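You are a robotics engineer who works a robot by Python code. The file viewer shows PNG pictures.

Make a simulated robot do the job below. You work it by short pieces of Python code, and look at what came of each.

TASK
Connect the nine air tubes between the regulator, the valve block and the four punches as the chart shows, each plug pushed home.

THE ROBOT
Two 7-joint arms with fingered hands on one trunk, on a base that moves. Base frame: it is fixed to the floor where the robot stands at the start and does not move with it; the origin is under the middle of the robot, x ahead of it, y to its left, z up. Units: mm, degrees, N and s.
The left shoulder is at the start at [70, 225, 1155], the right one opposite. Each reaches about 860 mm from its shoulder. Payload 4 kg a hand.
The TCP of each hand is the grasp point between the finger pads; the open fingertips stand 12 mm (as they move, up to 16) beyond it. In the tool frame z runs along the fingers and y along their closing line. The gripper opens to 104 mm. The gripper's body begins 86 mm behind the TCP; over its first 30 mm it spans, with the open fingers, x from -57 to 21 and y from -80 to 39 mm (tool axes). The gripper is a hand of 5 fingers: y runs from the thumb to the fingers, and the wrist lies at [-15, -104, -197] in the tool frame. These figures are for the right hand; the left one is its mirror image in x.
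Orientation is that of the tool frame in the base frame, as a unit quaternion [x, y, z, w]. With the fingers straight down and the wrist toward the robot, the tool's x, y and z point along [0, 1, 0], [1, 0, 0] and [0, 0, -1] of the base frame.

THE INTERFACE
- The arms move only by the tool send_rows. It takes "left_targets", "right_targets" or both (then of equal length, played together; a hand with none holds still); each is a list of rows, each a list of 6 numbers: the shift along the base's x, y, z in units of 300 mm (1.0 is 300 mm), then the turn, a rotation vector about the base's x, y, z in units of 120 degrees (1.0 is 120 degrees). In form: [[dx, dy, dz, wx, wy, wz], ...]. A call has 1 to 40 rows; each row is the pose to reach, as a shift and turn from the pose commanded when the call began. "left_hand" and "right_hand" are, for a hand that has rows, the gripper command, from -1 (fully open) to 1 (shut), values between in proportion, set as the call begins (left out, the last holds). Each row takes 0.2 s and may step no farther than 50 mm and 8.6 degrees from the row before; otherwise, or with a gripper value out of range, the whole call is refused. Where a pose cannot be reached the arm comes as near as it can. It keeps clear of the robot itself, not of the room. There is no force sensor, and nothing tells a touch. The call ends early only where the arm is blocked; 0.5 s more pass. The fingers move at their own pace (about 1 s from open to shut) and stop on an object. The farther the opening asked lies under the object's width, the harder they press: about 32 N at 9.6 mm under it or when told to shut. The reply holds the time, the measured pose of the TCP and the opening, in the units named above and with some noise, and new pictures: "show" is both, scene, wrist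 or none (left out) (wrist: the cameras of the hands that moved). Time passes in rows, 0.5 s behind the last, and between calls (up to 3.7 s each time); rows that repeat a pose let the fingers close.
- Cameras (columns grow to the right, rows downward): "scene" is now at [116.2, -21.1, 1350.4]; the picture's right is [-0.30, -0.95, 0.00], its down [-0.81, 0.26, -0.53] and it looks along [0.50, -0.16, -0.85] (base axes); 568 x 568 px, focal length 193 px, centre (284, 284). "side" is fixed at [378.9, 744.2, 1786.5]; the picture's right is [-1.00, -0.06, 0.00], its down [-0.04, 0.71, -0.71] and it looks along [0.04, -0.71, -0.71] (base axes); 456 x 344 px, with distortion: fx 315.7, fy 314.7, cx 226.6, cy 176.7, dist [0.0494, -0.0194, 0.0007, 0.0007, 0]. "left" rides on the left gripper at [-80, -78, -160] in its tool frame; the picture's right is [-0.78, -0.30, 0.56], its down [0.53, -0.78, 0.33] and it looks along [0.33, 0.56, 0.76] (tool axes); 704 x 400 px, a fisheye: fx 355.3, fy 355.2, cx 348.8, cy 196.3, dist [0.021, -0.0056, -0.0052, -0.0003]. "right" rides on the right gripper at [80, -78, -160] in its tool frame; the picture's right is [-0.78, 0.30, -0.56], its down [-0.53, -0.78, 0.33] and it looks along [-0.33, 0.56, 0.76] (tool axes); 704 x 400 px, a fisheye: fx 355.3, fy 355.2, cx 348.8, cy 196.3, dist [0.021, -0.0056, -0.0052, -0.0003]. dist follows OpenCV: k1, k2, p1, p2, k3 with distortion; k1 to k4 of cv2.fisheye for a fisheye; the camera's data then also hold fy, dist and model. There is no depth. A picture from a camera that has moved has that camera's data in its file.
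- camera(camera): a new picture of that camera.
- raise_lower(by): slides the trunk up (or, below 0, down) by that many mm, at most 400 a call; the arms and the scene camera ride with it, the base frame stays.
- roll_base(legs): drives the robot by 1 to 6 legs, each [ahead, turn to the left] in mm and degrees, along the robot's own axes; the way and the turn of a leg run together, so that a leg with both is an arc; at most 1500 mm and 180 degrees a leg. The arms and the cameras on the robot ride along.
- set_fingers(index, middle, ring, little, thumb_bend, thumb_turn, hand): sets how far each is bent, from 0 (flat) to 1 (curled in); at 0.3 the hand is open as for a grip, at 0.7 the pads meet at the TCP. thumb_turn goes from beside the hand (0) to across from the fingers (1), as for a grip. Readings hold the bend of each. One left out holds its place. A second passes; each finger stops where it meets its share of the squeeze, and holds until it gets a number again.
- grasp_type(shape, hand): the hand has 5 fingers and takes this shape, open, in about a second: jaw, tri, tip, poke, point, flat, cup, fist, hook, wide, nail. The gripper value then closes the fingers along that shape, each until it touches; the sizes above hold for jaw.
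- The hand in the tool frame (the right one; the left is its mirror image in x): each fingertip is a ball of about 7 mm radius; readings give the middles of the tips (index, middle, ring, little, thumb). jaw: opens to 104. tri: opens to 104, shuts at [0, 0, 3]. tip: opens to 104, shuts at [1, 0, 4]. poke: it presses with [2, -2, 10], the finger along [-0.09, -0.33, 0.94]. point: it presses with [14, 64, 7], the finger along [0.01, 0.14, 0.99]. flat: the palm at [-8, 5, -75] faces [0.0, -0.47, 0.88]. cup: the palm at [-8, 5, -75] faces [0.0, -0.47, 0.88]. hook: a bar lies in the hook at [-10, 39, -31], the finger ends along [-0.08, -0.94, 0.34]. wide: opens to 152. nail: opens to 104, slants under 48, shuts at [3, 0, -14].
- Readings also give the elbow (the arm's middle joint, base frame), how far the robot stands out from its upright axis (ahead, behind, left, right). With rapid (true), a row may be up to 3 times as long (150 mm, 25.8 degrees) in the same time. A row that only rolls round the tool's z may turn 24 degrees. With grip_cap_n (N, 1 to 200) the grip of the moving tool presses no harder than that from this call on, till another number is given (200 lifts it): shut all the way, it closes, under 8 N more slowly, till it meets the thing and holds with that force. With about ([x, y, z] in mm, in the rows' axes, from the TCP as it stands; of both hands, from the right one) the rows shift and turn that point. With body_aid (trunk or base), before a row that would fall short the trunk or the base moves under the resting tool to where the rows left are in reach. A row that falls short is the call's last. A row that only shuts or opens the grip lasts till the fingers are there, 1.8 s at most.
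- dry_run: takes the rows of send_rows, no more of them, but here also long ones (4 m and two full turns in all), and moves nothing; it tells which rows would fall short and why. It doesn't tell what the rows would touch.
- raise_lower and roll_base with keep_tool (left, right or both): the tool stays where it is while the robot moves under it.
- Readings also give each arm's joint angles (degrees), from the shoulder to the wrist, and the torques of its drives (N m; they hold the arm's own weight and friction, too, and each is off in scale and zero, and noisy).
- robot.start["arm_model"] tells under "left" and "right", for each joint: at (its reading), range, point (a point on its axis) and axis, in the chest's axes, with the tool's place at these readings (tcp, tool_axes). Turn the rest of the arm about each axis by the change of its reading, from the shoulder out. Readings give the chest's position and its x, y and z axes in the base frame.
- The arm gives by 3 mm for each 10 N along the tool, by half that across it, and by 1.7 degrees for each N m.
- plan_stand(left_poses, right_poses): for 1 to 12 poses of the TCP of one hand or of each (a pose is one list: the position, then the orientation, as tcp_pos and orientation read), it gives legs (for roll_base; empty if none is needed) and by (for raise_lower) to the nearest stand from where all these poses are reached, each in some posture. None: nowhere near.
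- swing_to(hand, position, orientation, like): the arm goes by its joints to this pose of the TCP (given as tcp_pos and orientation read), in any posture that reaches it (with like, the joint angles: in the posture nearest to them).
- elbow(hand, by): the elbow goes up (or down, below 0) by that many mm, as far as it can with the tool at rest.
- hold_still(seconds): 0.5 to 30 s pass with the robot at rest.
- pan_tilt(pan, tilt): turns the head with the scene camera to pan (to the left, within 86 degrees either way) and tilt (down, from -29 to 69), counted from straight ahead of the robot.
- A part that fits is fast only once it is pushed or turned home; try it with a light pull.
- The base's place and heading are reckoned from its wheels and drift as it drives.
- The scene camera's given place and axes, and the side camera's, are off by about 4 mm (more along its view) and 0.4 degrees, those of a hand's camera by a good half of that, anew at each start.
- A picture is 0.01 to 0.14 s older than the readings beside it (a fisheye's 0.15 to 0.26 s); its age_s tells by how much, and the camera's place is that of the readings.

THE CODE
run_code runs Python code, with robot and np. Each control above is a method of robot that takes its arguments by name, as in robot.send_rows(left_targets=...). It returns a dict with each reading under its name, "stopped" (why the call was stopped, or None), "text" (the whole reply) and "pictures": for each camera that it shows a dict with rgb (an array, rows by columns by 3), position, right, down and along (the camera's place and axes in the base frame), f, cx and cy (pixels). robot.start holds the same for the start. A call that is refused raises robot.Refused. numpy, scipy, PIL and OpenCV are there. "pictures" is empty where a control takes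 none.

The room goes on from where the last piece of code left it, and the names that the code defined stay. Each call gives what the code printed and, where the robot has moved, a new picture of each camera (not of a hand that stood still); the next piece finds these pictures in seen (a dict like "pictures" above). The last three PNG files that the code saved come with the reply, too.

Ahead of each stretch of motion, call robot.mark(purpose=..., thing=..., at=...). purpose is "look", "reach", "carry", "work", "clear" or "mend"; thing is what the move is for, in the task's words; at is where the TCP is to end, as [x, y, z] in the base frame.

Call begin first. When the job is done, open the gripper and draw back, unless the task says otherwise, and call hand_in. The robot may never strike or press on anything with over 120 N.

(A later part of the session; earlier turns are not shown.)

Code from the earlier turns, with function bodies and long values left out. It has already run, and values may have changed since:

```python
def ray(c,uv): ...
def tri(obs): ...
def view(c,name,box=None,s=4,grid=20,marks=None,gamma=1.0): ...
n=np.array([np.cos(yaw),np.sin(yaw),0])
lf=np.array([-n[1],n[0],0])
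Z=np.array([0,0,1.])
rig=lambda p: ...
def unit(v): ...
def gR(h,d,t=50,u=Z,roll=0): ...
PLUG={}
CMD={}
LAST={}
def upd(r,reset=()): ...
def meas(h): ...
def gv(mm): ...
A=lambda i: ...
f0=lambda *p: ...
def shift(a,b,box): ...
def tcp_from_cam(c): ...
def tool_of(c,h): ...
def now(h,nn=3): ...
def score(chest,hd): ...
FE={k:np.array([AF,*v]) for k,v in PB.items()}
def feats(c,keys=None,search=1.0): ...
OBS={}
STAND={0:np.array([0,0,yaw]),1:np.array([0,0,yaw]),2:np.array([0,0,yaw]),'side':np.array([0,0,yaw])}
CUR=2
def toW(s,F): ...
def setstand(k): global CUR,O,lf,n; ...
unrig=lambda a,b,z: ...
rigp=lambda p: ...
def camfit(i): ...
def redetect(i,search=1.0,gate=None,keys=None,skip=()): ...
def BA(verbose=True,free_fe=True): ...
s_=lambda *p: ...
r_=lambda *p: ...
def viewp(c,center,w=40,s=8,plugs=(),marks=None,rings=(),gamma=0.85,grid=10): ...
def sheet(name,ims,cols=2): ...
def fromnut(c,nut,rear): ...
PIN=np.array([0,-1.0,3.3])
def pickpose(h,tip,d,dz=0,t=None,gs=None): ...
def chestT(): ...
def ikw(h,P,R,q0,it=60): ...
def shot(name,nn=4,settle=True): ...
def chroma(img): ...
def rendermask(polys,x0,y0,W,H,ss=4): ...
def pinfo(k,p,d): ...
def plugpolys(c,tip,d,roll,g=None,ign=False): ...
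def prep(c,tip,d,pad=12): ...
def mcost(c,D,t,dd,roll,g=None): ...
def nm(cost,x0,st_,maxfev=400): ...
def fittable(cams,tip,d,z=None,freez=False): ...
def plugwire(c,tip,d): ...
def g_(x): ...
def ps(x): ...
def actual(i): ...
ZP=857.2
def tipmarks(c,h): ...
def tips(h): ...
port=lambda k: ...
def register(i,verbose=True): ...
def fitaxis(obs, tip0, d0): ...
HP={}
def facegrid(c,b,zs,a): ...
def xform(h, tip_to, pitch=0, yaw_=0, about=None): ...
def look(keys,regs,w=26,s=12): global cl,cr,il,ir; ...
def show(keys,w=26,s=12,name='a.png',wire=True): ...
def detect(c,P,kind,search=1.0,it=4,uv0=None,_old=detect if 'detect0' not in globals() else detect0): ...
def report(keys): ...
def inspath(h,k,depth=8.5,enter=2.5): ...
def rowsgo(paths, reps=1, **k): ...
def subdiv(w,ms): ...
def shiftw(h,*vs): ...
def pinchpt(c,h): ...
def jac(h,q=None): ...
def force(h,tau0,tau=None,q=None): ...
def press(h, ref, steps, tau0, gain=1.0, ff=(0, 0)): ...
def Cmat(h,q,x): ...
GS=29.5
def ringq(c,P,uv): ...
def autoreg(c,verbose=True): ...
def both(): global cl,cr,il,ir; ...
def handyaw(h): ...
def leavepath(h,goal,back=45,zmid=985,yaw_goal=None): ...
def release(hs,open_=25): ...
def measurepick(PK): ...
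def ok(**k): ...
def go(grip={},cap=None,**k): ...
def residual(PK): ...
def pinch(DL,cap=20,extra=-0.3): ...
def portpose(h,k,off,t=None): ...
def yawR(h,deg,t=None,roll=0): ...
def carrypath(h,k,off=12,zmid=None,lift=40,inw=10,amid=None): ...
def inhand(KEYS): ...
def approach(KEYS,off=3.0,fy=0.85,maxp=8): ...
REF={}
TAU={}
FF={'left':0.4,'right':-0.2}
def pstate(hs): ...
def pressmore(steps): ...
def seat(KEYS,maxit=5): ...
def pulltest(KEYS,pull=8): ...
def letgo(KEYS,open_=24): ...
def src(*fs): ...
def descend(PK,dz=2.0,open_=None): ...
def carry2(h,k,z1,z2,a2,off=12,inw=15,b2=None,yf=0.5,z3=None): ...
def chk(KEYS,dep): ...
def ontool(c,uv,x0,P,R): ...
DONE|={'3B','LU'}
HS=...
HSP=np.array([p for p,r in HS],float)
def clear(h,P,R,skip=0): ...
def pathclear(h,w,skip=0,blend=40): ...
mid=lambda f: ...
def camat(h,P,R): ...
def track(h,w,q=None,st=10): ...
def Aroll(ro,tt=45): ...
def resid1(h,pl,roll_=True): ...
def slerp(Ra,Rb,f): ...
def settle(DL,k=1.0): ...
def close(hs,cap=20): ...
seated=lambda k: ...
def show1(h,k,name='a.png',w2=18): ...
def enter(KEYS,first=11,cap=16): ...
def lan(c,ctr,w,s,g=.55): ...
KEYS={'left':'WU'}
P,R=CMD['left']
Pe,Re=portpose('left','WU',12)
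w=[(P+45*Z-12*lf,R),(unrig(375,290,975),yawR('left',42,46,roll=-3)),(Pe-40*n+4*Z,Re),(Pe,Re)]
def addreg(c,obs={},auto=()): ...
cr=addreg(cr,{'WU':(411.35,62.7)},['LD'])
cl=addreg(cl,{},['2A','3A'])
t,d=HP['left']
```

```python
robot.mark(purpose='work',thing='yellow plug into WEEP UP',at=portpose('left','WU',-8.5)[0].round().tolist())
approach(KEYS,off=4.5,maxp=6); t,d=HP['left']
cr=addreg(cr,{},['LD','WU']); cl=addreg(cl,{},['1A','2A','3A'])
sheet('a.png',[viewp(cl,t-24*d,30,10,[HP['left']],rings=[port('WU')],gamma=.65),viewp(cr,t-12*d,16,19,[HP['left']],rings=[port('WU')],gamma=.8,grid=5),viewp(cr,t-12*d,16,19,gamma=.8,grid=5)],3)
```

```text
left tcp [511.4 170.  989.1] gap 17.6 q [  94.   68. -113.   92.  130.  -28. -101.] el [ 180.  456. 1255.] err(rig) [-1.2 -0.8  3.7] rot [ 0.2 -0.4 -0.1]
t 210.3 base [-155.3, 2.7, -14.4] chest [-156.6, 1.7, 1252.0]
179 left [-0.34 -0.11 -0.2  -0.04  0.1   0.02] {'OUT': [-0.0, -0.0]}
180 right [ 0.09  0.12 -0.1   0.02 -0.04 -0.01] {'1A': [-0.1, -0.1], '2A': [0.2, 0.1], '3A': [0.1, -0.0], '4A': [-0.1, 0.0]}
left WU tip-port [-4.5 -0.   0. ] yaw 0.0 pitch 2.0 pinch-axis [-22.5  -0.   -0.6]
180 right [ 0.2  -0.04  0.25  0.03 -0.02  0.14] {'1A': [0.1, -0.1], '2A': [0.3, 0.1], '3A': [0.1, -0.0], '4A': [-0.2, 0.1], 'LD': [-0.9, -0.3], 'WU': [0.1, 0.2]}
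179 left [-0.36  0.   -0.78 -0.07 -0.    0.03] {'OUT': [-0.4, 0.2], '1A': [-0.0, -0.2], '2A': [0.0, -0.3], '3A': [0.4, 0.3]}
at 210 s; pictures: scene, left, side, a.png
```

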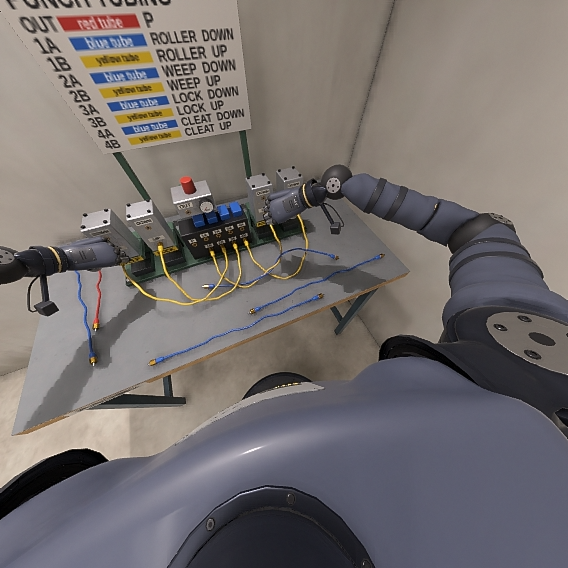

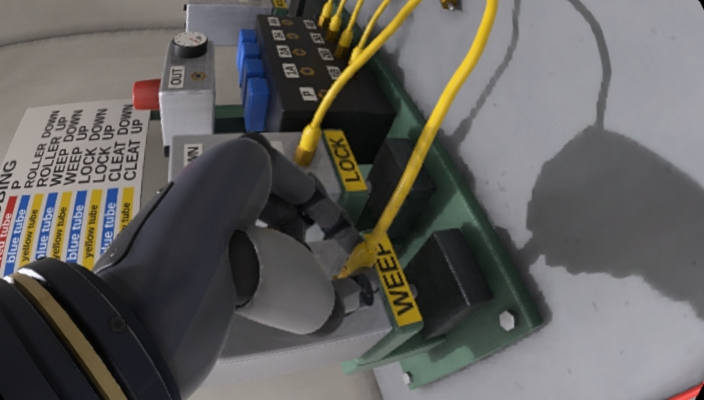

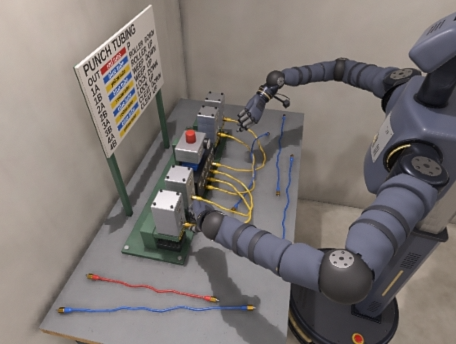

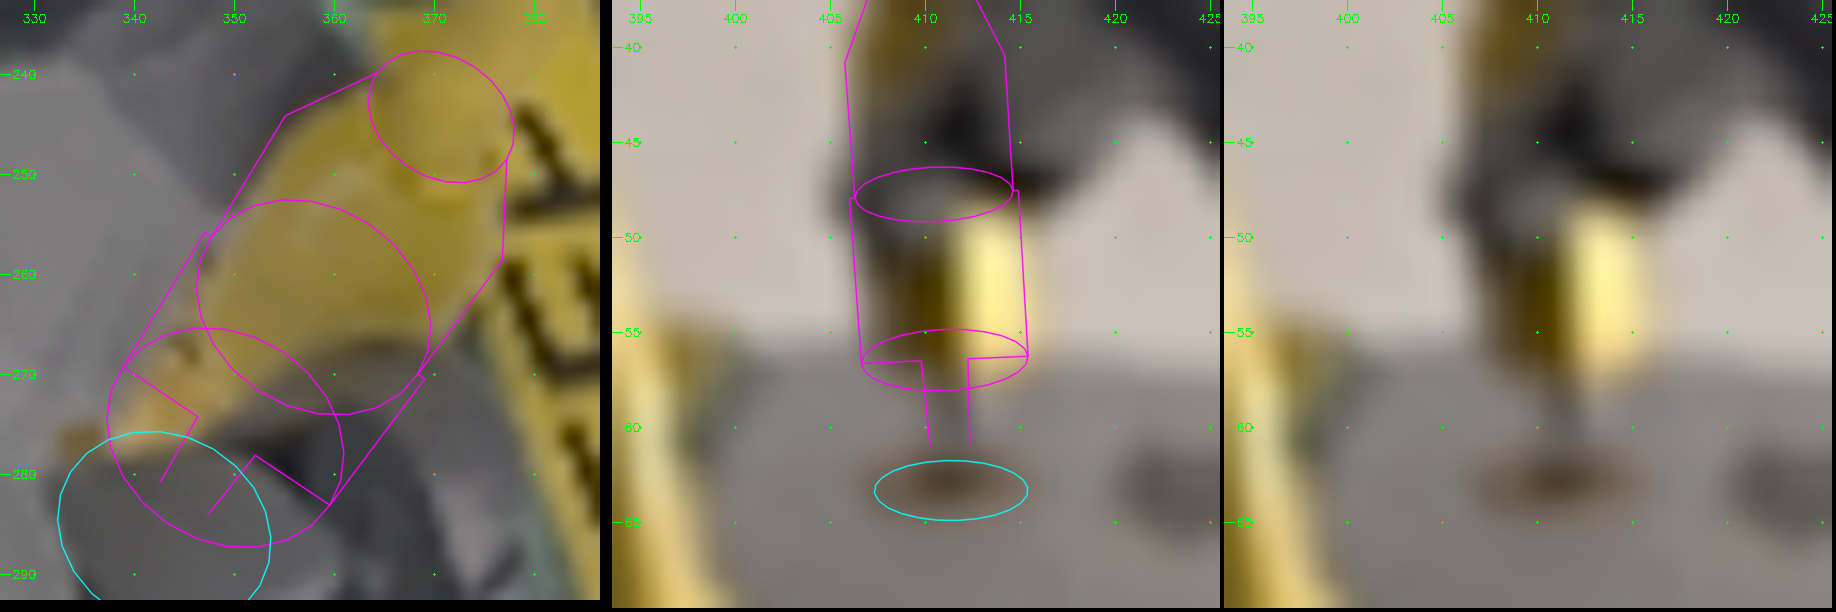

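```python
cr=addreg(cr,{'WU':(411.2,62.85)})
HP['left']=fitaxis([(cl,45,(370.5,245.5),1),(cl,24.7,(357.3,264.7),1),(cr,0,(411.4,60.5),.4),(cr,8.5,(411.5,56.1),.4),(cr,45,(410.5,36),1.2)],*HP['left']); report(KEYS)
enter(KEYS,first=9,cap=20)
HP['left']=(port('WU')+3.3*n,n); both(); cr=addreg(cr,{},['LD']); t,d=HP['left']
sheet('a.png',[viewp(cl,t-24*d,30,10,[HP['left']],rings=[port('WU')],gamma=.65),viewp(cr,t-12*d,16,19,[HP['left']],rings=[port('WU')],gamma=.8,grid=5),viewp(cr,t-12*d,16,19,gamma=.8,grid=5)],3)
```

```text
180 right [ 0.2  -0.13  0.28  0.04 -0.02  0.11] {'1A': [0.1, -0.1], '2A': [0.3, 0.1], '3A': [0.1, -0.0], '4A': [-0.2, 0.1], 'LD': [-0.9, -0.4], 'WU': [0.1, 0.4]}
res [-0.3  0.2  0.3 -0.2  0.5  0.1 -0.4 -0.2 -0.3  0.1]
left WU tip-port [-4.7  0.9  0.5] yaw -0.1 pitch 1.6 pinch-axis [-22.7   0.9  -0. ]
left s 28.2
left tcp [520.4 167.8 989.1] gap 12.8 q [  93.   66. -112.   89.  131.  -30. -103.] el [ 183.  449. 1257.] err(rig) [-5.6 -2.4  3.4] rot [ 0.2  0.1 -0.5]
t 211.7 base [-155.4, 2.7, -14.4] chest [-158.6, 0.9, 1251.9]
  left cmd [10.2  2.6 -3.7] meas [ 4.5  0.2 -0.3] F [9.7 1.3 0.1] gap 12.8 [ -1.    9.8   3.   -0.2 -10.5   2.8]
181 left [ 0.4  -0.02  0.17  0.01 -0.11 -0.03] {'OUT': [0.0, 0.0]}
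182 right [ 0.04 -0.22  0.02 -0.09  0.02  0.04] {'2A': [-0.2, -0.2], '3A': [0.1, 0.1], '4A': [0.1, -0.0]}
182 right [ 0.36 -0.61  1.02 -0.01  0.1  -0.01] {'2A': [-0.1, -0.4], '3A': [0.1, 0.0], '4A': [0.1, -0.0], 'LD': [-0.3, 0.4]}
at 212 s; pictures: scene, left, side, a.png
```

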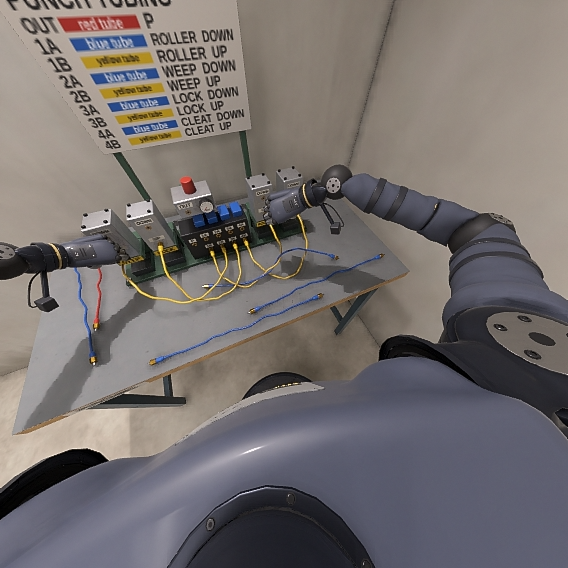

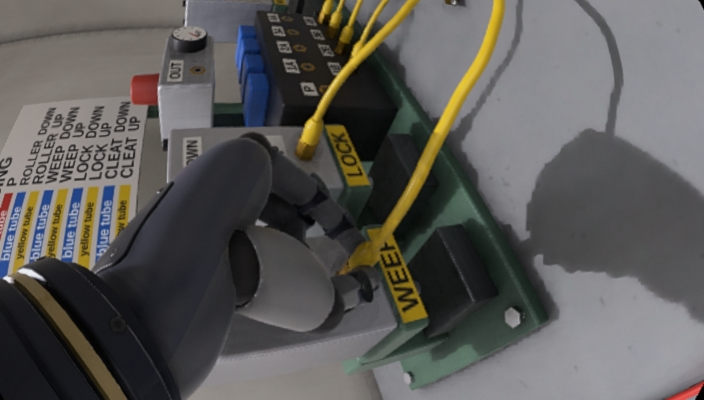

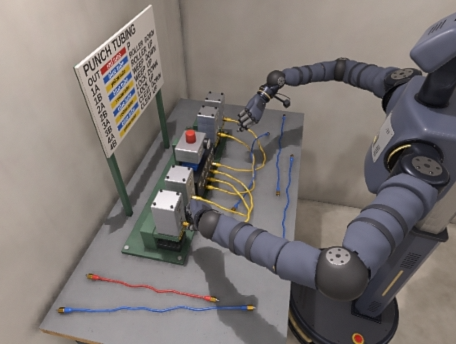

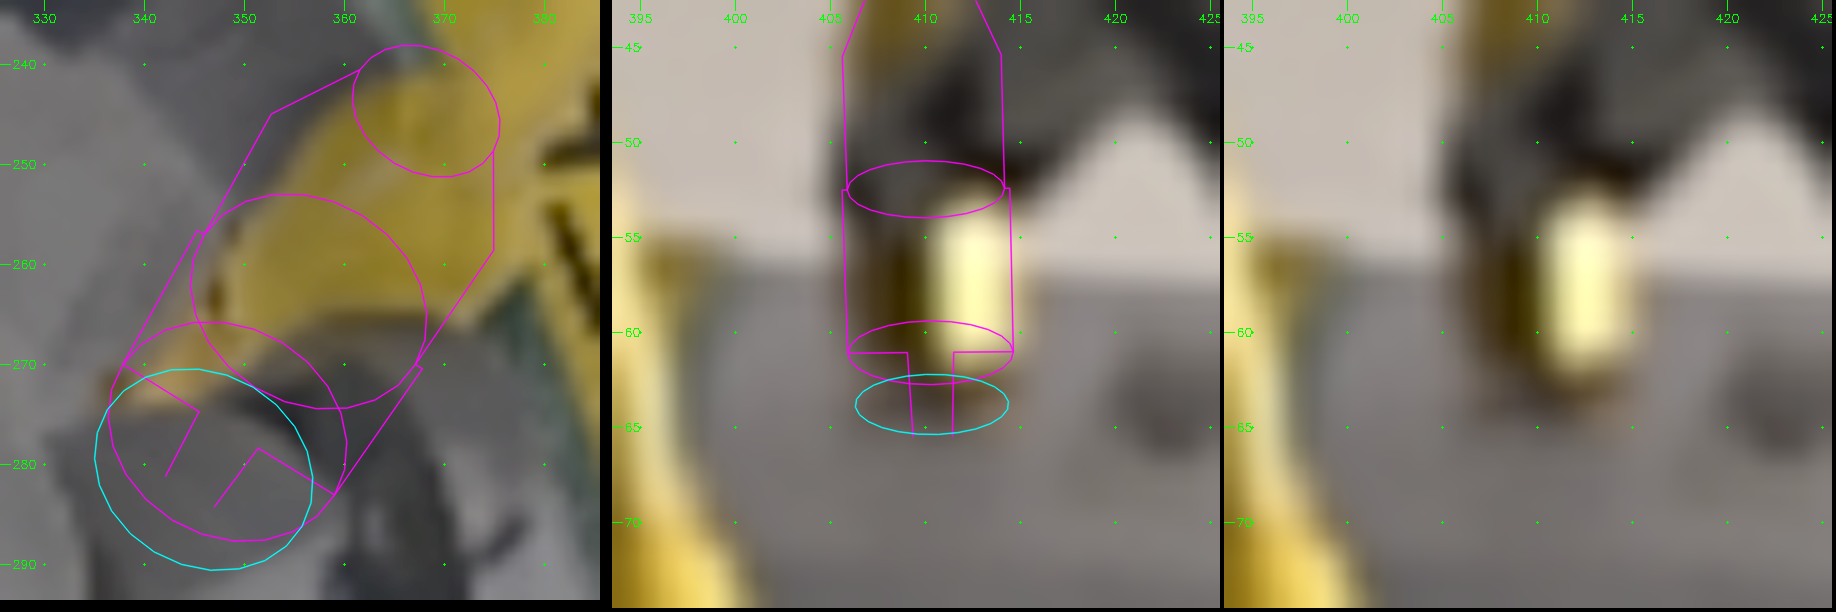

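```python
OFF={'left':np.array([1.2,0.8,-3.7])}
def setcap(hs,cap): pass
def pressmore(steps,cap=25):
    a={}; new={}
    for h,dx in steps.items():
        e=rig(meas(h)[0]-REF[h]); P,R=CMD[h]; tgt=P+dx*n+(FF[h]*dx*0.6-0.6*e[1])*lf-0.6*e[2]*Z
        a[h+'_targets']=[np.r_[(tgt-P)/300*f_,0,0,0].tolist() for f_ in (.5,1)]; new[h]=(tgt,R)
    upd(robot.send_rows(grip_cap_n=cap,**a)); CMD.update(new); pstate(steps)
def seat(KEYS,maxit=4):
    for it in range(maxit):
        st_={}
        for h in KEYS:
            x=rig(meas(h)[0]-REF[h])[0]; F=force(h,TAU[h])[0][0]
            if F<19 or (x<8.5 and F<27): st_[h]=float(np.clip((25-F)*0.55,3,7))
        if not st_: break
        pressmore(st_)
def pulltest(KEYS,pull=8):
    w={}; x0={}
    for h in KEYS:
        P,R=CMD[h]; x0[h]=rig(meas(h)[0]-REF[h])[0]; b=REF[h]+OFF[h][1]*lf+OFF[h][2]*Z+x0[h]*n; NEUT[h]=b-1.0*n
        w[h]=subdiv([(P,R),(b,R),(b-pull*n-0.2*FF[h]*pull*lf,R)],(3,2))[1:]
    rowsgo(w); pstate(KEYS)
    return all(x0[h]-rig(meas(h)[0]-REF[h])[0]<4.6 for h in KEYS)
NEUT={}
def letgo(KEYS,open_=24,push=5):
    rowsgo({h:[(NEUT[h],CMD[h][1]),(NEUT[h]+push*n+FF[h]*push*.5*lf,CMD[h][1]),(NEUT[h]+1*n,CMD[h][1])] for h in KEYS})
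    rowsgo({h:[(NEUT[h],CMD[h][1])] for h in KEYS},**{h+'_hand':gv(open_) for h in KEYS})
    for k in KEYS.values(): DONE.add(k)
seat(KEYS); DONE.add('WU')
c1=autoreg(shot('right',6))
print(pulltest(KEYS)); both(); HP['left']=seated('WU'); t,d=HP['left']
sheet('a.png',[viewp(cl,t-24*d,30,10,[HP['left']],rings=[port('WU')],gamma=.65),lan(c1,port('WU')-5*n,15,20,.8),lan(cr,port('WU')-5*n,15,20,.8)],3)
```

```text
left cmd [17.2  4.2 -3.5] meas [ 8.7  0.3 -0.6] F [10.5  3.7  0.9] gap 12.0 [ -1.    9.8   3.   -1.1 -10.3   1.2]
  left cmd [24.2  5.6 -3.1] meas [10.7  0.5  0.2] F [19.2  4.5 -1.6] gap 12.1 [-2.6 10.7  2.5 -2.6 -9.3  1.6]
183 right [ 0.44 -0.35  0.03 -0.07 -0.16 -0.04] {'1A': [0.0, 0.1], '3A': [0.1, -0.1], '4A': [-0.1, 0.0]}
left tcp [522.6 166.3 987.4] gap 11.1 q [  93.   66. -112.   90.  130.  -28. -102.] el [ 186.  449. 1254.] err(rig) [ 4.2 -1.1  1.7] rot [ 0.  -0.6  0.2]
t 214.8 base [-155.1, 2.7, -14.4] chest [-155.1, 2.6, 1255.5]
  left cmd [ 2.7  0.2 -3.7] meas [ 6.9 -1.  -2. ] F [-9.  -1.  -0.5] gap 11.1 [ -2.6  10.7   2.5  -0.6 -10.4   1.6]
True
184 left [ 0.57 -0.26  0.13 -0.04 -0.15 -0.07] {'OUT': [0.1, -0.0]}
185 right [-0.19  0.24  0.08  0.02  0.18  0.15] {'1A': [-0.3, -0.1], '2A': [-0.1, -0.1], '3A': [0.2, 0.4], '4A': [0.1, -0.0]}
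at 215 s; pictures: scene, left, side, a.png
```

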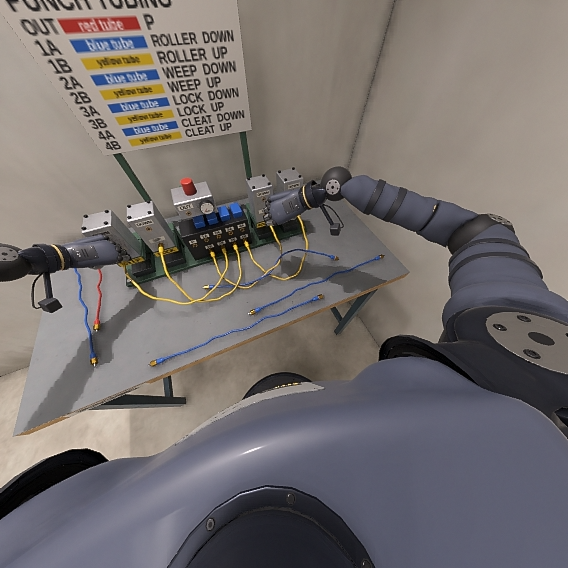

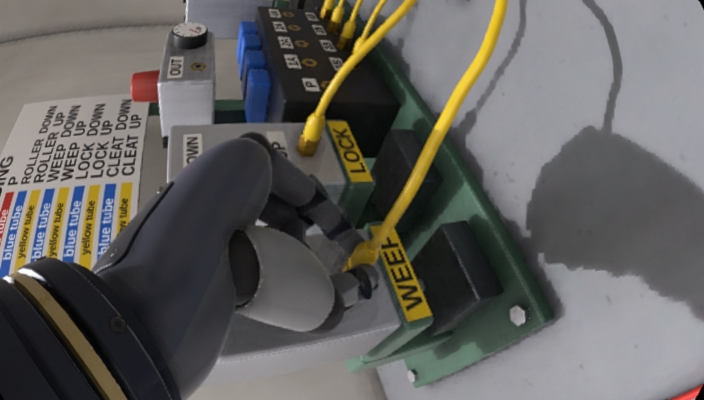

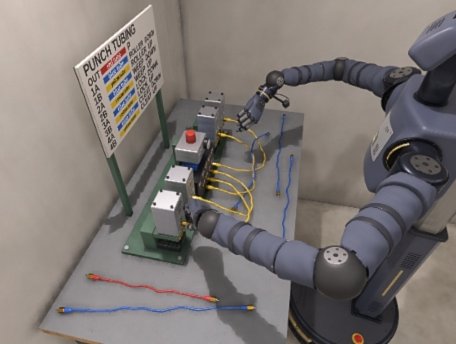

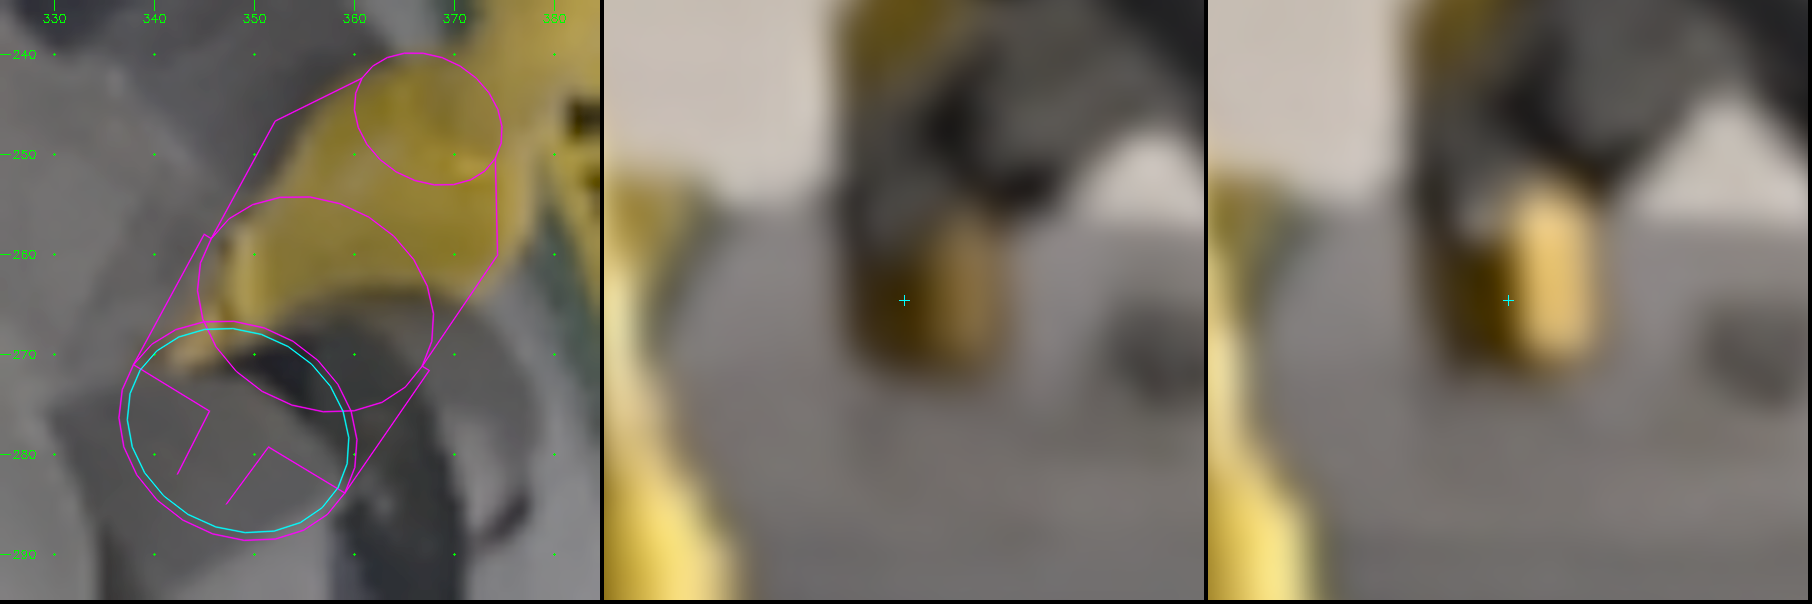

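```python
cs=shot('scene'); c168=camfit(168); c164=camfit(164); c86=camfit(86)
p1=fittable([c168],*fromnut(c168,(668,365),(661,275)),ZP); pinfo('b1L',*p1[:2]); print(p1[2:])
p2=fittable([c86],*fromnut(c86,(307,193),(320,170)),ZP); pinfo('b1R',*p2[:2]); print(p2[2:])
sheet('a.png',[viewp(c168,p1[0]-22*p1[1],75,3,[p1[:2]]),viewp(cr,p1[0]-22*p1[1],25,9,[p1[:2]]),viewp(c86,p2[0]-22*p2[1],25,9,[p2[:2]]),viewp(cs,p2[0]-22*p2[1],15,15,[p2[:2]])],4)
view(cs,'b.png',(110,200,400,380),s=5,grid=20)
```

```text
b1L [395.3  71.2 857.2] yaw 71.7 pitch 0.0
(127.99651336669922, 10.814617521630286)
b1R [ 311.3 -444.   857.2] yaw 168.0 pitch 0.0
(42.032493591308594, 26.12452207226041)
at 215 s; pictures: a.png, b.png
```

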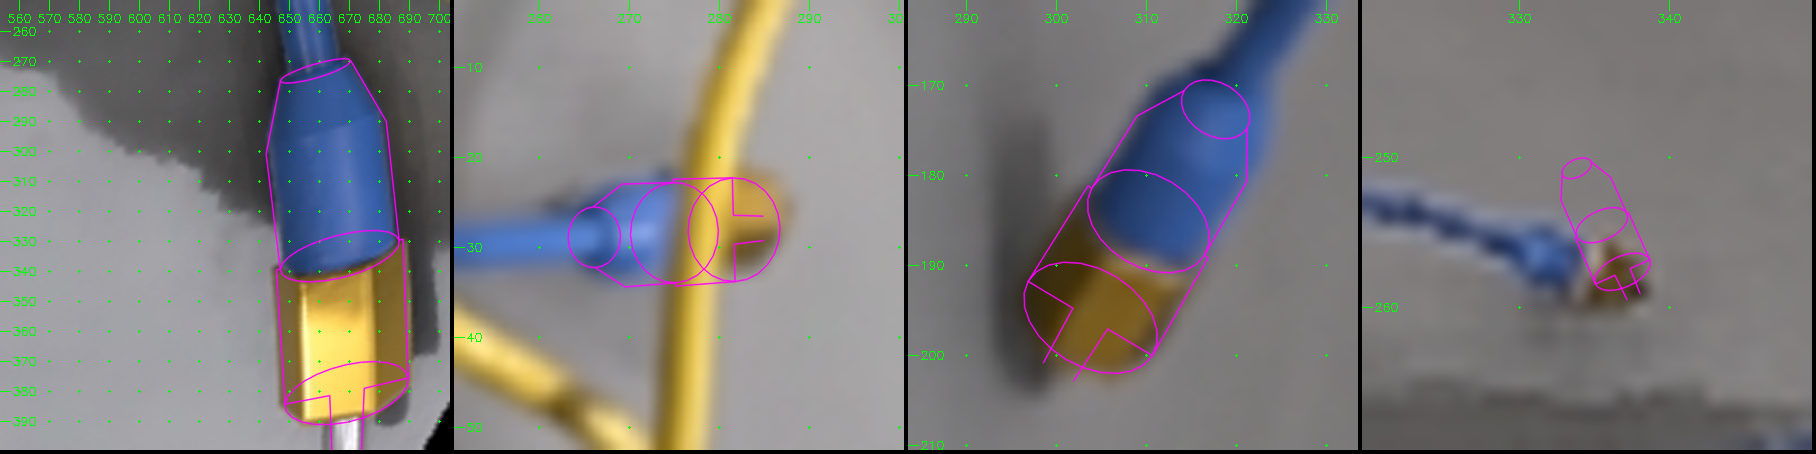

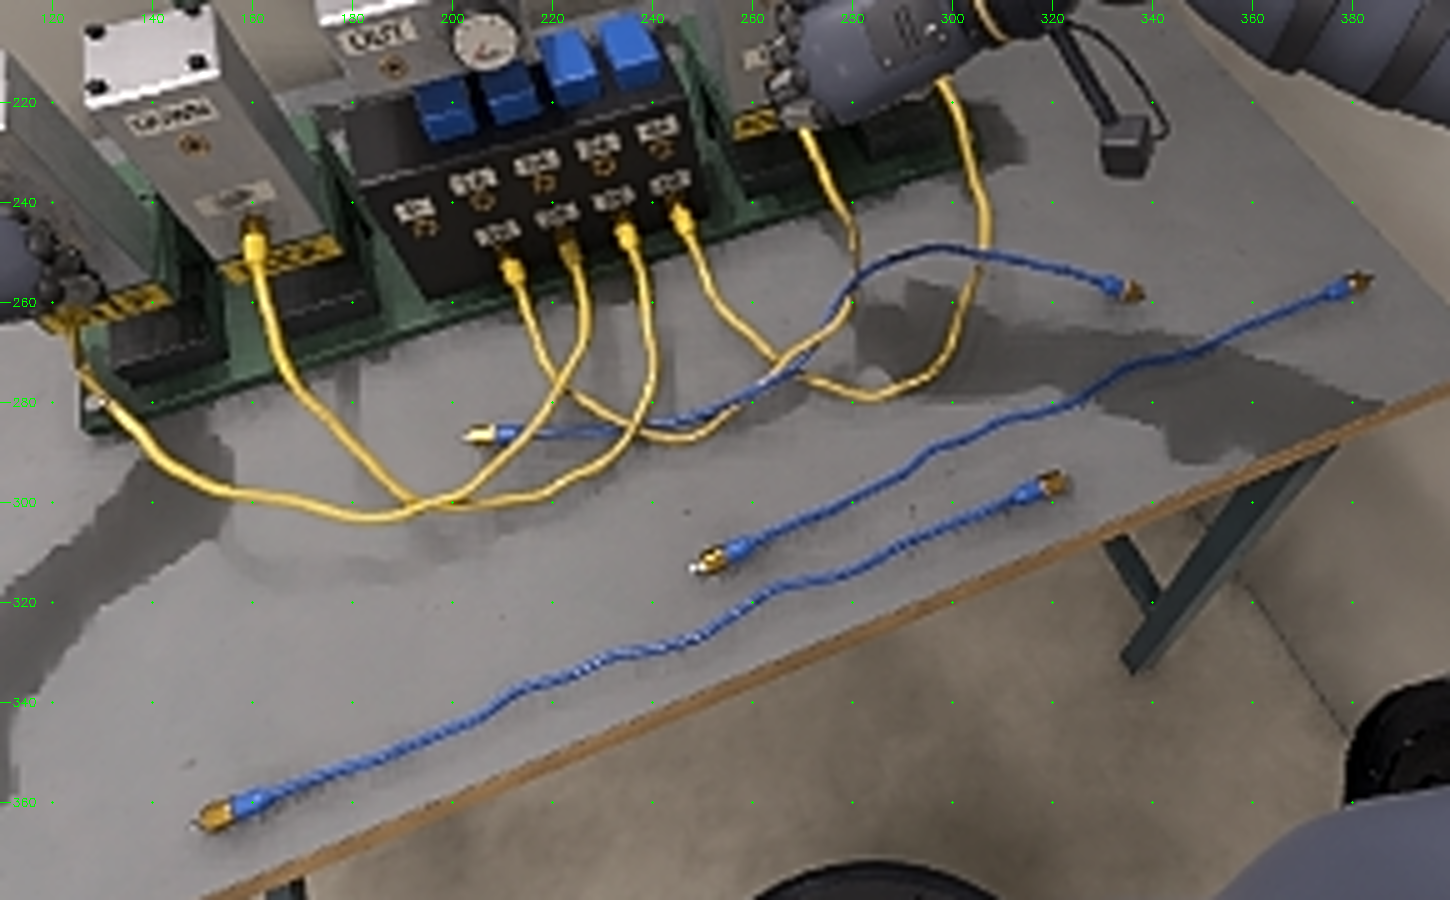

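```python
PLUG['b1L']=p1[:2]; c94=camfit(94); cd=shot('side')
sheet('a.png',[viewp(c86,(311,186),25,10),viewp(c94,(295,197),25,10),viewp(cs,(334,257),12,21),viewp(cd,(266,137),12,21)],4)
```

```text
at 215 s; pictures: none, as the robot has not moved
```

View a.png

```text
The path a.png is not an absolute path, it should start with `/`. Maybe you meant /a.png?
```

```python
sheet('c.png',[viewp(c86,(311,186),25,9),viewp(c94,(295,197),25,9),viewp(cs,(334,257),12,19),viewp(cd,(266,137),12,19)],4); print('saved')
```

```text
saved
at 215 s; pictures: c.png
```

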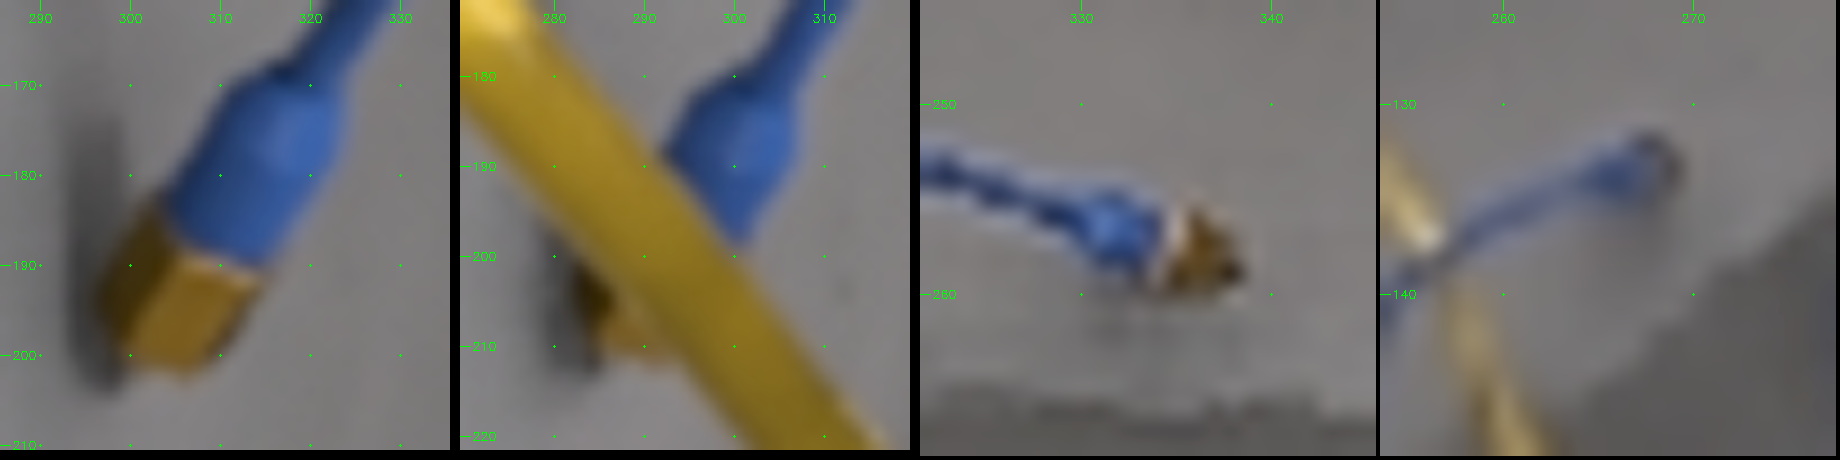

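```python
pR=fitaxis([(c86,45,(320,170),.8),(c86,24.7,(310,185),.8),(c86,8.5,(303,196.5),1),(c94,45,(303.7,181),.8),(c94,8.5,(288,206.5),1.5),(cs,45,(330,255.8),.6),(cs,24.7,(334,257),.6),(cs,8.5,(337,258),.7)],unrig(311,-450,853),unit(-.6*n-.7*lf-.3*Z)); pinfo('b1R',*pR); PLUG['b1R']=pR
sheet('c.png',[viewp(c86,(311,186),25,9,[pR]),viewp(c94,(295,197),25,9,[pR]),viewp(cs,(334,257),12,19,[pR])],4)
for tt in (50,45):
  for ro in (0,15,-15):
    R=gR('right',pR[1],tt,roll=ro); P=pR[0]-GS*pR[1]-R@PIN
    q,e,mg,pts=ikw('right',P,R,[25,47,-68,120,-20,-100,40]); print(tt,ro,q.round(),round(e,1),round(mg),'wrist',rigp(P+R@np.array([-15,-104,-197])).round(),'cam',rigp(P+R@np.array([80,-78,-160])).round(),clear('right',P,R,2))
```

```text
res [ 0.1 -0.4  0.2  0.1 -0.1  0.  -0.4  0.6 -0.   0.  -0.4 -0.6 -0.4 -0.2 -0.2 -0. ]
b1R [ 315.6 -451.9  853. ] yaw -110.5 pitch -28.7
50 0 [ 35.  54. -56. 107.  16. -84.  56.] 0.0 31 wrist [ 249. -336. 1059.] cam [ 299. -275.  990.] (21.3, 'table', (3, 32, -12))
50 15 [ 17.  43. -38. 110.  -9. -87.  58.] 0.0 28 wrist [ 223. -311. 1032.] cam [ 295. -263.  971.] (25.9, 'table', (0, -32, -25))
50 -15 [ 47.  55. -65. 101.  35. -81.  45.] 0.0 34 wrist [ 282. -360. 1078.] cam [ 309. -288. 1006.] (13.5, 'table', (3, 32, -12))
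45 0 [ 33.  56. -53. 108.  19. -80.  58.] 0.0 35 wrist [ 243. -352. 1064.] cam [ 295. -286. 1001.] (21.9, 'table', (3, 32, -12))
45 15 [ 18.  49. -41. 112.  -4. -83.  64.] 0.0 32 wrist [ 214. -325. 1036.] cam [ 287. -271.  982.] (26.6, 'table', (0, -32, -25))
45 -15 [ 45.  57. -61. 101.  38. -77.  45.] 0.0 38 wrist [ 279. -377. 1082.] cam [ 309. -300. 1017.] (14.2, 'table', (3, 32, -12))
at 215 s; pictures: c.png
```

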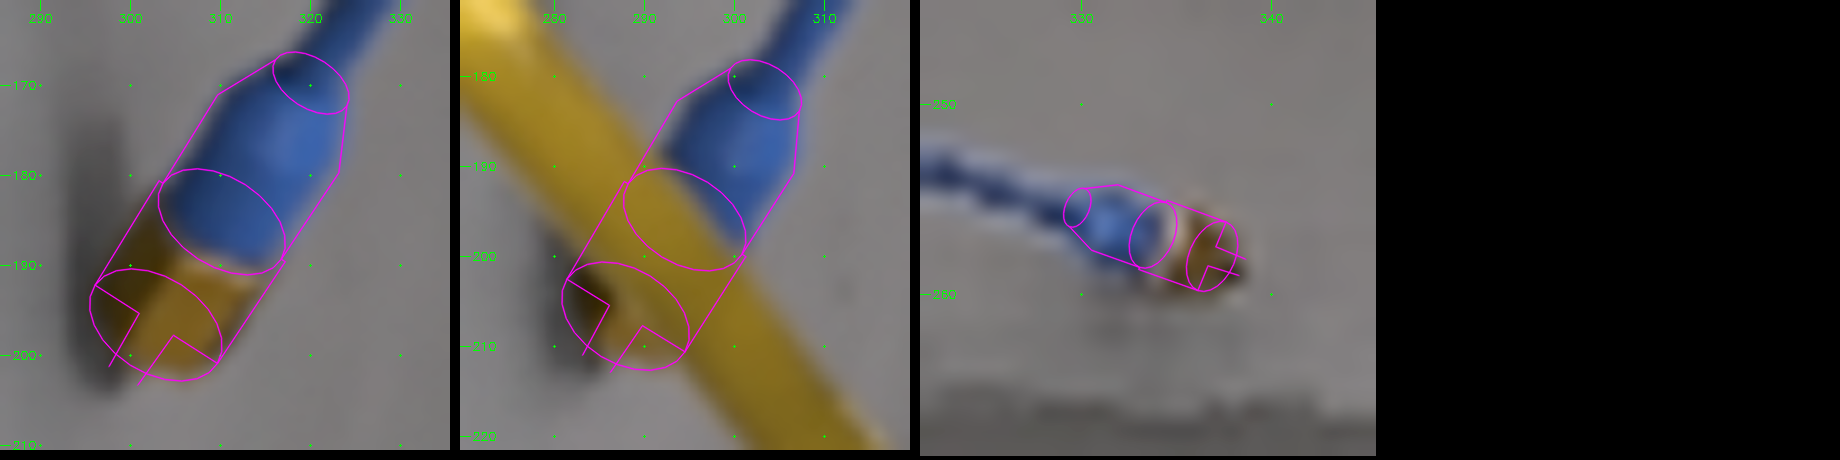

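```python
save=dict(CMD); CMD['left']=(NEUT['left'],CMD['left'][1])
def ppose(h,k,dz=0,t=50,roll=0,up=0):
    tip,d=PLUG[k]; R=gR(h,d,t,roll=roll); u=unit(Z-(Z@d)*d); return tip-GS*d+dz*Z+up*u-R@PIN,R
def lpath():
    P,R=CMD['left']; G=ppose('left','b1L',75)
    return [(P-50*R[:,2],R),(unrig(410,140,1040),slerp(R,G[1],.5)),(G[0]+35*Z,G[1]),G]
def rpath():
    P,R=CMD['right']; G=ppose('right','b1R',62,roll=-5)
    return [(unrig(365,-340,1025),slerp(R,G[1],.5)),(G[0]+30*Z,slerp(R,G[1],.95)),G]
print(ok(step=36,left=lpath()+[ppose('left','b1L',0)]),ok(step=36,right=rpath()+[ppose('right','b1R',0,roll=-5)]),ok(step=36,left=lpath(),right=rpath()))
print(pathclear('left',lpath()),pathclear('right',rpath()))
CMD.update(save)
```

```text
(True, 'every row is in reach') (True, 'every row is in reach') (True, 'every row is in reach')
((9.1, 'WEEP', (-46, 36, -55)), 0.0) ((71.7, 'table', (0, 20, 3)), 0.99)
at 215 s; pictures: scene, side
```

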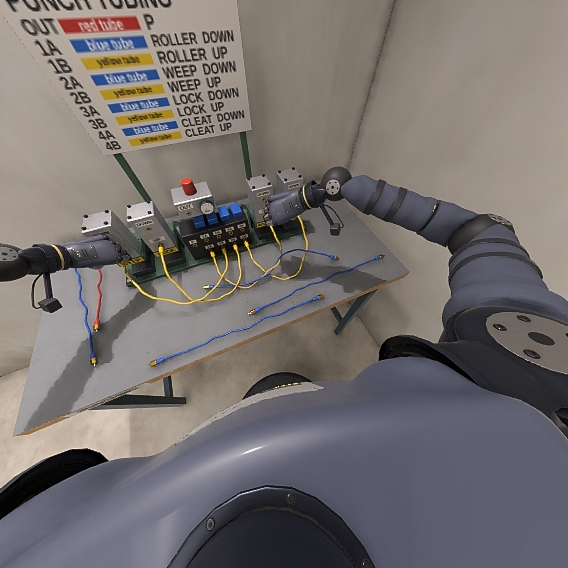

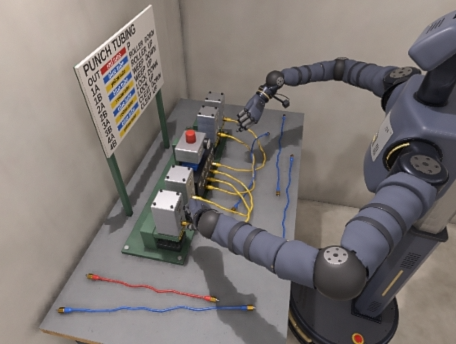

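```python
robot.mark(purpose='clear',thing='yellow plug at WEEP UP',at=(NEUT['left']-30*n+40*Z).round().tolist())
letgo(KEYS)
robot.mark(purpose='reach',thing='blue tube for 1A and ROLLER DOWN',at=ppose('left','b1L')[0].round().tolist())
go(step=36,left=lpath(),right=rpath(),grip={'left':gv(26),'right':gv(28)})
both(); PK={'left':'b1L','right':'b1R'}
sheet('a.png',[viewp(cl,PLUG['b1L'][0]-22*PLUG['b1L'][1],36,9,[PLUG['b1L']]),viewp(cr,PLUG['b1R'][0]-22*PLUG['b1R'][1],36,9,[PLUG['b1R']])])
```

```text
left tcp [524.7 166.3 989.2] gap 10.7 q [  92.   66. -111.   89.  130.  -29. -103.] el [ 188.  450. 1256.] err(rig) [-1.7 -1.4  3.5] rot [ 0.1 -0.3 -0.3]
t 216.0 base [-155.3, 2.7, -14.4] chest [-156.2, 2.0, 1255.9]
left tcp [524.7 166.7 988.9] gap 16.8 q [  92.   66. -111.   89.  130.  -29. -103.] el [ 188.  450. 1256.] err(rig) [-0.8 -1.   3.2] rot [ 0.2 -0.4 -0.2]
t 216.7 base [-155.3, 2.7, -14.4] chest [-155.7, 2.0, 1255.9]
left tcp [385.5 -17.5 935.5] gap 28.0 q [  79.   14. -110.  102.   26. -106.   63.] el [ 290.  185. 1185.] err(rig) [-0.6  1.5  1.2] rot [ 0.4  0.  -0.3]
right tcp [ 252.6 -469.6  933.2] gap 27.2 q [ 48.  58. -60. 112.  30. -90.  52.] el [ -69. -533. 1131.] err(rig) [-1.8  1.6  1.1] rot [ 0.4  0.3 -0.1]
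t 222.1 base [-155.3, 2.7, -14.4] chest [-156.3, 1.1, 1253.9]
188 left [ 0.64  0.14  0.05  0.08 -0.1  -0.05] {'P': [-0.6, 0.8], 'OUT': [0.2, 0.1], '1A': [0.2, -0.2], '2A': [0.0, -0.3]}
189 right no ports
at 222 s; pictures: scene, right, left, side, a.png
```

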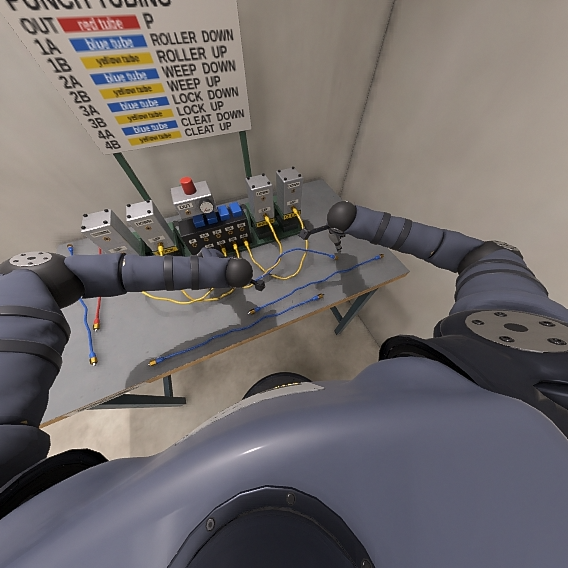

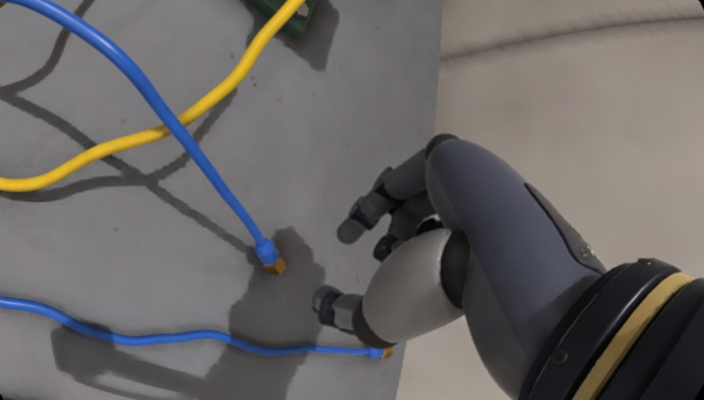

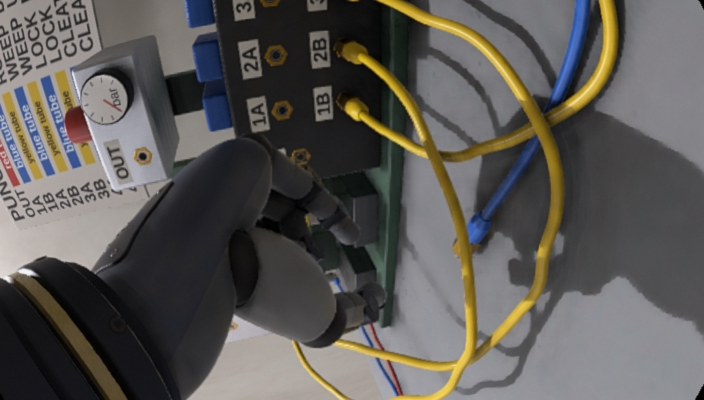

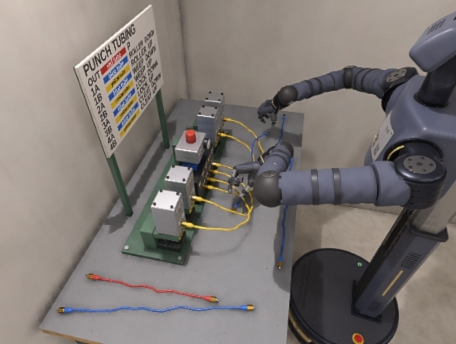

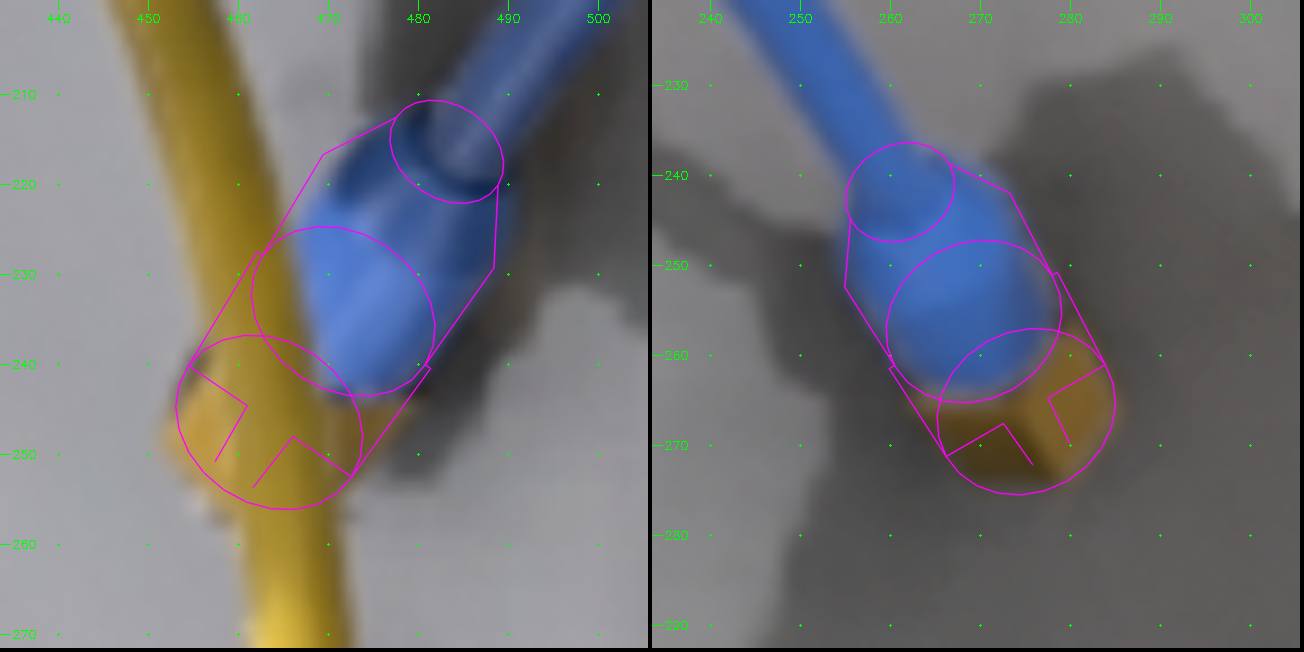

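```python
def dens(p,m=12):
    p=np.array(p,float); return np.vstack([np.linspace(a,b,m,endpoint=False) for a,b in zip(p[:-1],p[1:])])
def curve3(c1,p1,c2,p2):
    out=[]; Q=dens(p2); D2=ray(c2,Q); b=c2['position']-c1['position']
    for u in p1:
        d=ray(c1,u)[0]; nn=unit(np.cross(b,d)); e=D2@nn; idx=np.where(e[:-1]*e[1:]<0)[0]
        out.append([rigp(tri([(c1,u),(c2,Q[j])])[0]).round().tolist() for j in idx])
    return out
S=lambda L:[((x+.5)/5-.5+110,(y+.5)/5-.5+200) for x,y in L]
y4s=S([(572,265),(585,310),(580,350),(555,395),(520,445),(470,490),(420,508),(370,517),(300,503),(220,490),(160,462),(115,410),(80,370)])
y3s=S([(630,245),(648,300),(653,360),(640,425),(600,465),(540,495),(470,505),(415,500),(350,445),(290,380),(262,310),(255,260)])
y4l=[(368,60),(400,88),(422,125),(440,170),(457,210),(467,260),(471,310),(470,350),(455,378),(438,394)]
y3l=[(385,0),(440,22),(490,52),(525,95),(548,140),(557,190),(550,235),(540,280),(520,312),(490,345),(455,366),(400,360),(345,347)]
Y4=curve3(cl,y4l,cs,y4s); Y3=curve3(cl,y3l,cs,y3s); print(Y4); print(Y3)
P,R=ppose('left','b1L'); print([ (HS[i][0],rigp(P+R@(HSP[i]*[-1,1,1])).round().tolist()) for i in (0,1,2,3,5,6,7,11,17,21)])
```

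```text
[[[478.0, -43.0, 894.0]], [[433.0, -37.0, 892.0]], [[405.0, -26.0, 892.0]], [[385.0, -9.0, 891.0]], [[372.0, 8.0, 886.0], [967.0, 574.0, 414.0]], [[353.0, 26.0, 888.0], [605.0, 357.0, 655.0]], [[337.0, 48.0, 890.0], [415.0, 191.0, 806.0]], [[333.0, 90.0, 882.0], [342.0, 112.0, 871.0]], [], [[308.0, 67.0, 920.0], [324.0, 117.0, 903.0]]]
[[[442.0, -86.0, 897.0]], [[408.0, -78.0, 883.0]], [[386.0, -69.0, 869.0]], [[360.0, -57.0, 870.0], [12234.0, 5138.0, -11612.0]], [[342.0, -44.0, 869.0], [948.0, 366.0, 97.0]], [[334.0, -23.0, 864.0], [500.0, 144.0, 618.0]], [[324.0, -8.0, 870.0], [378.0, 66.0, 785.0]], [[325.0, 26.0, 861.0], [327.0, 30.0, 857.0]], [[304.0, 3.0, 899.0], [318.0, 35.0, 876.0]], [[287.0, -22.0, 932.0], [320.0, 63.0, 884.0]], [[282.0, -30.0, 947.0], [328.0, 91.0, 895.0]], [[281.0, -46.0, 962.0], [354.0, 113.0, 917.0]], [[284.0, -54.0, 971.0], [384.0, 128.0, 945.0]]]
[((0, -20, 3), [368.0, 49.0, 857.0]), ((0, 20, 3), [406.0, 36.0, 857.0]), ((3, 32, -12), [413.0, 20.0, 865.0]), ((3, 47, -30), [423.0, 2.0, 876.0]), ((0, -32, -25), [350.0, 32.0, 875.0]), ((0, -36, -55), [339.0, 12.0, 895.0]), ((5, -35, -85), [331.0, -13.0, 910.0]), ((-10, 0, -46), [377.0, 13.0, 897.0]), ((5, -20, -120), [337.0, -44.0, 933.0]), ((80, -78, -160), [257.0, -100.0, 901.0])]
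at 222 s; pictures: none, as the robot has not moved
```

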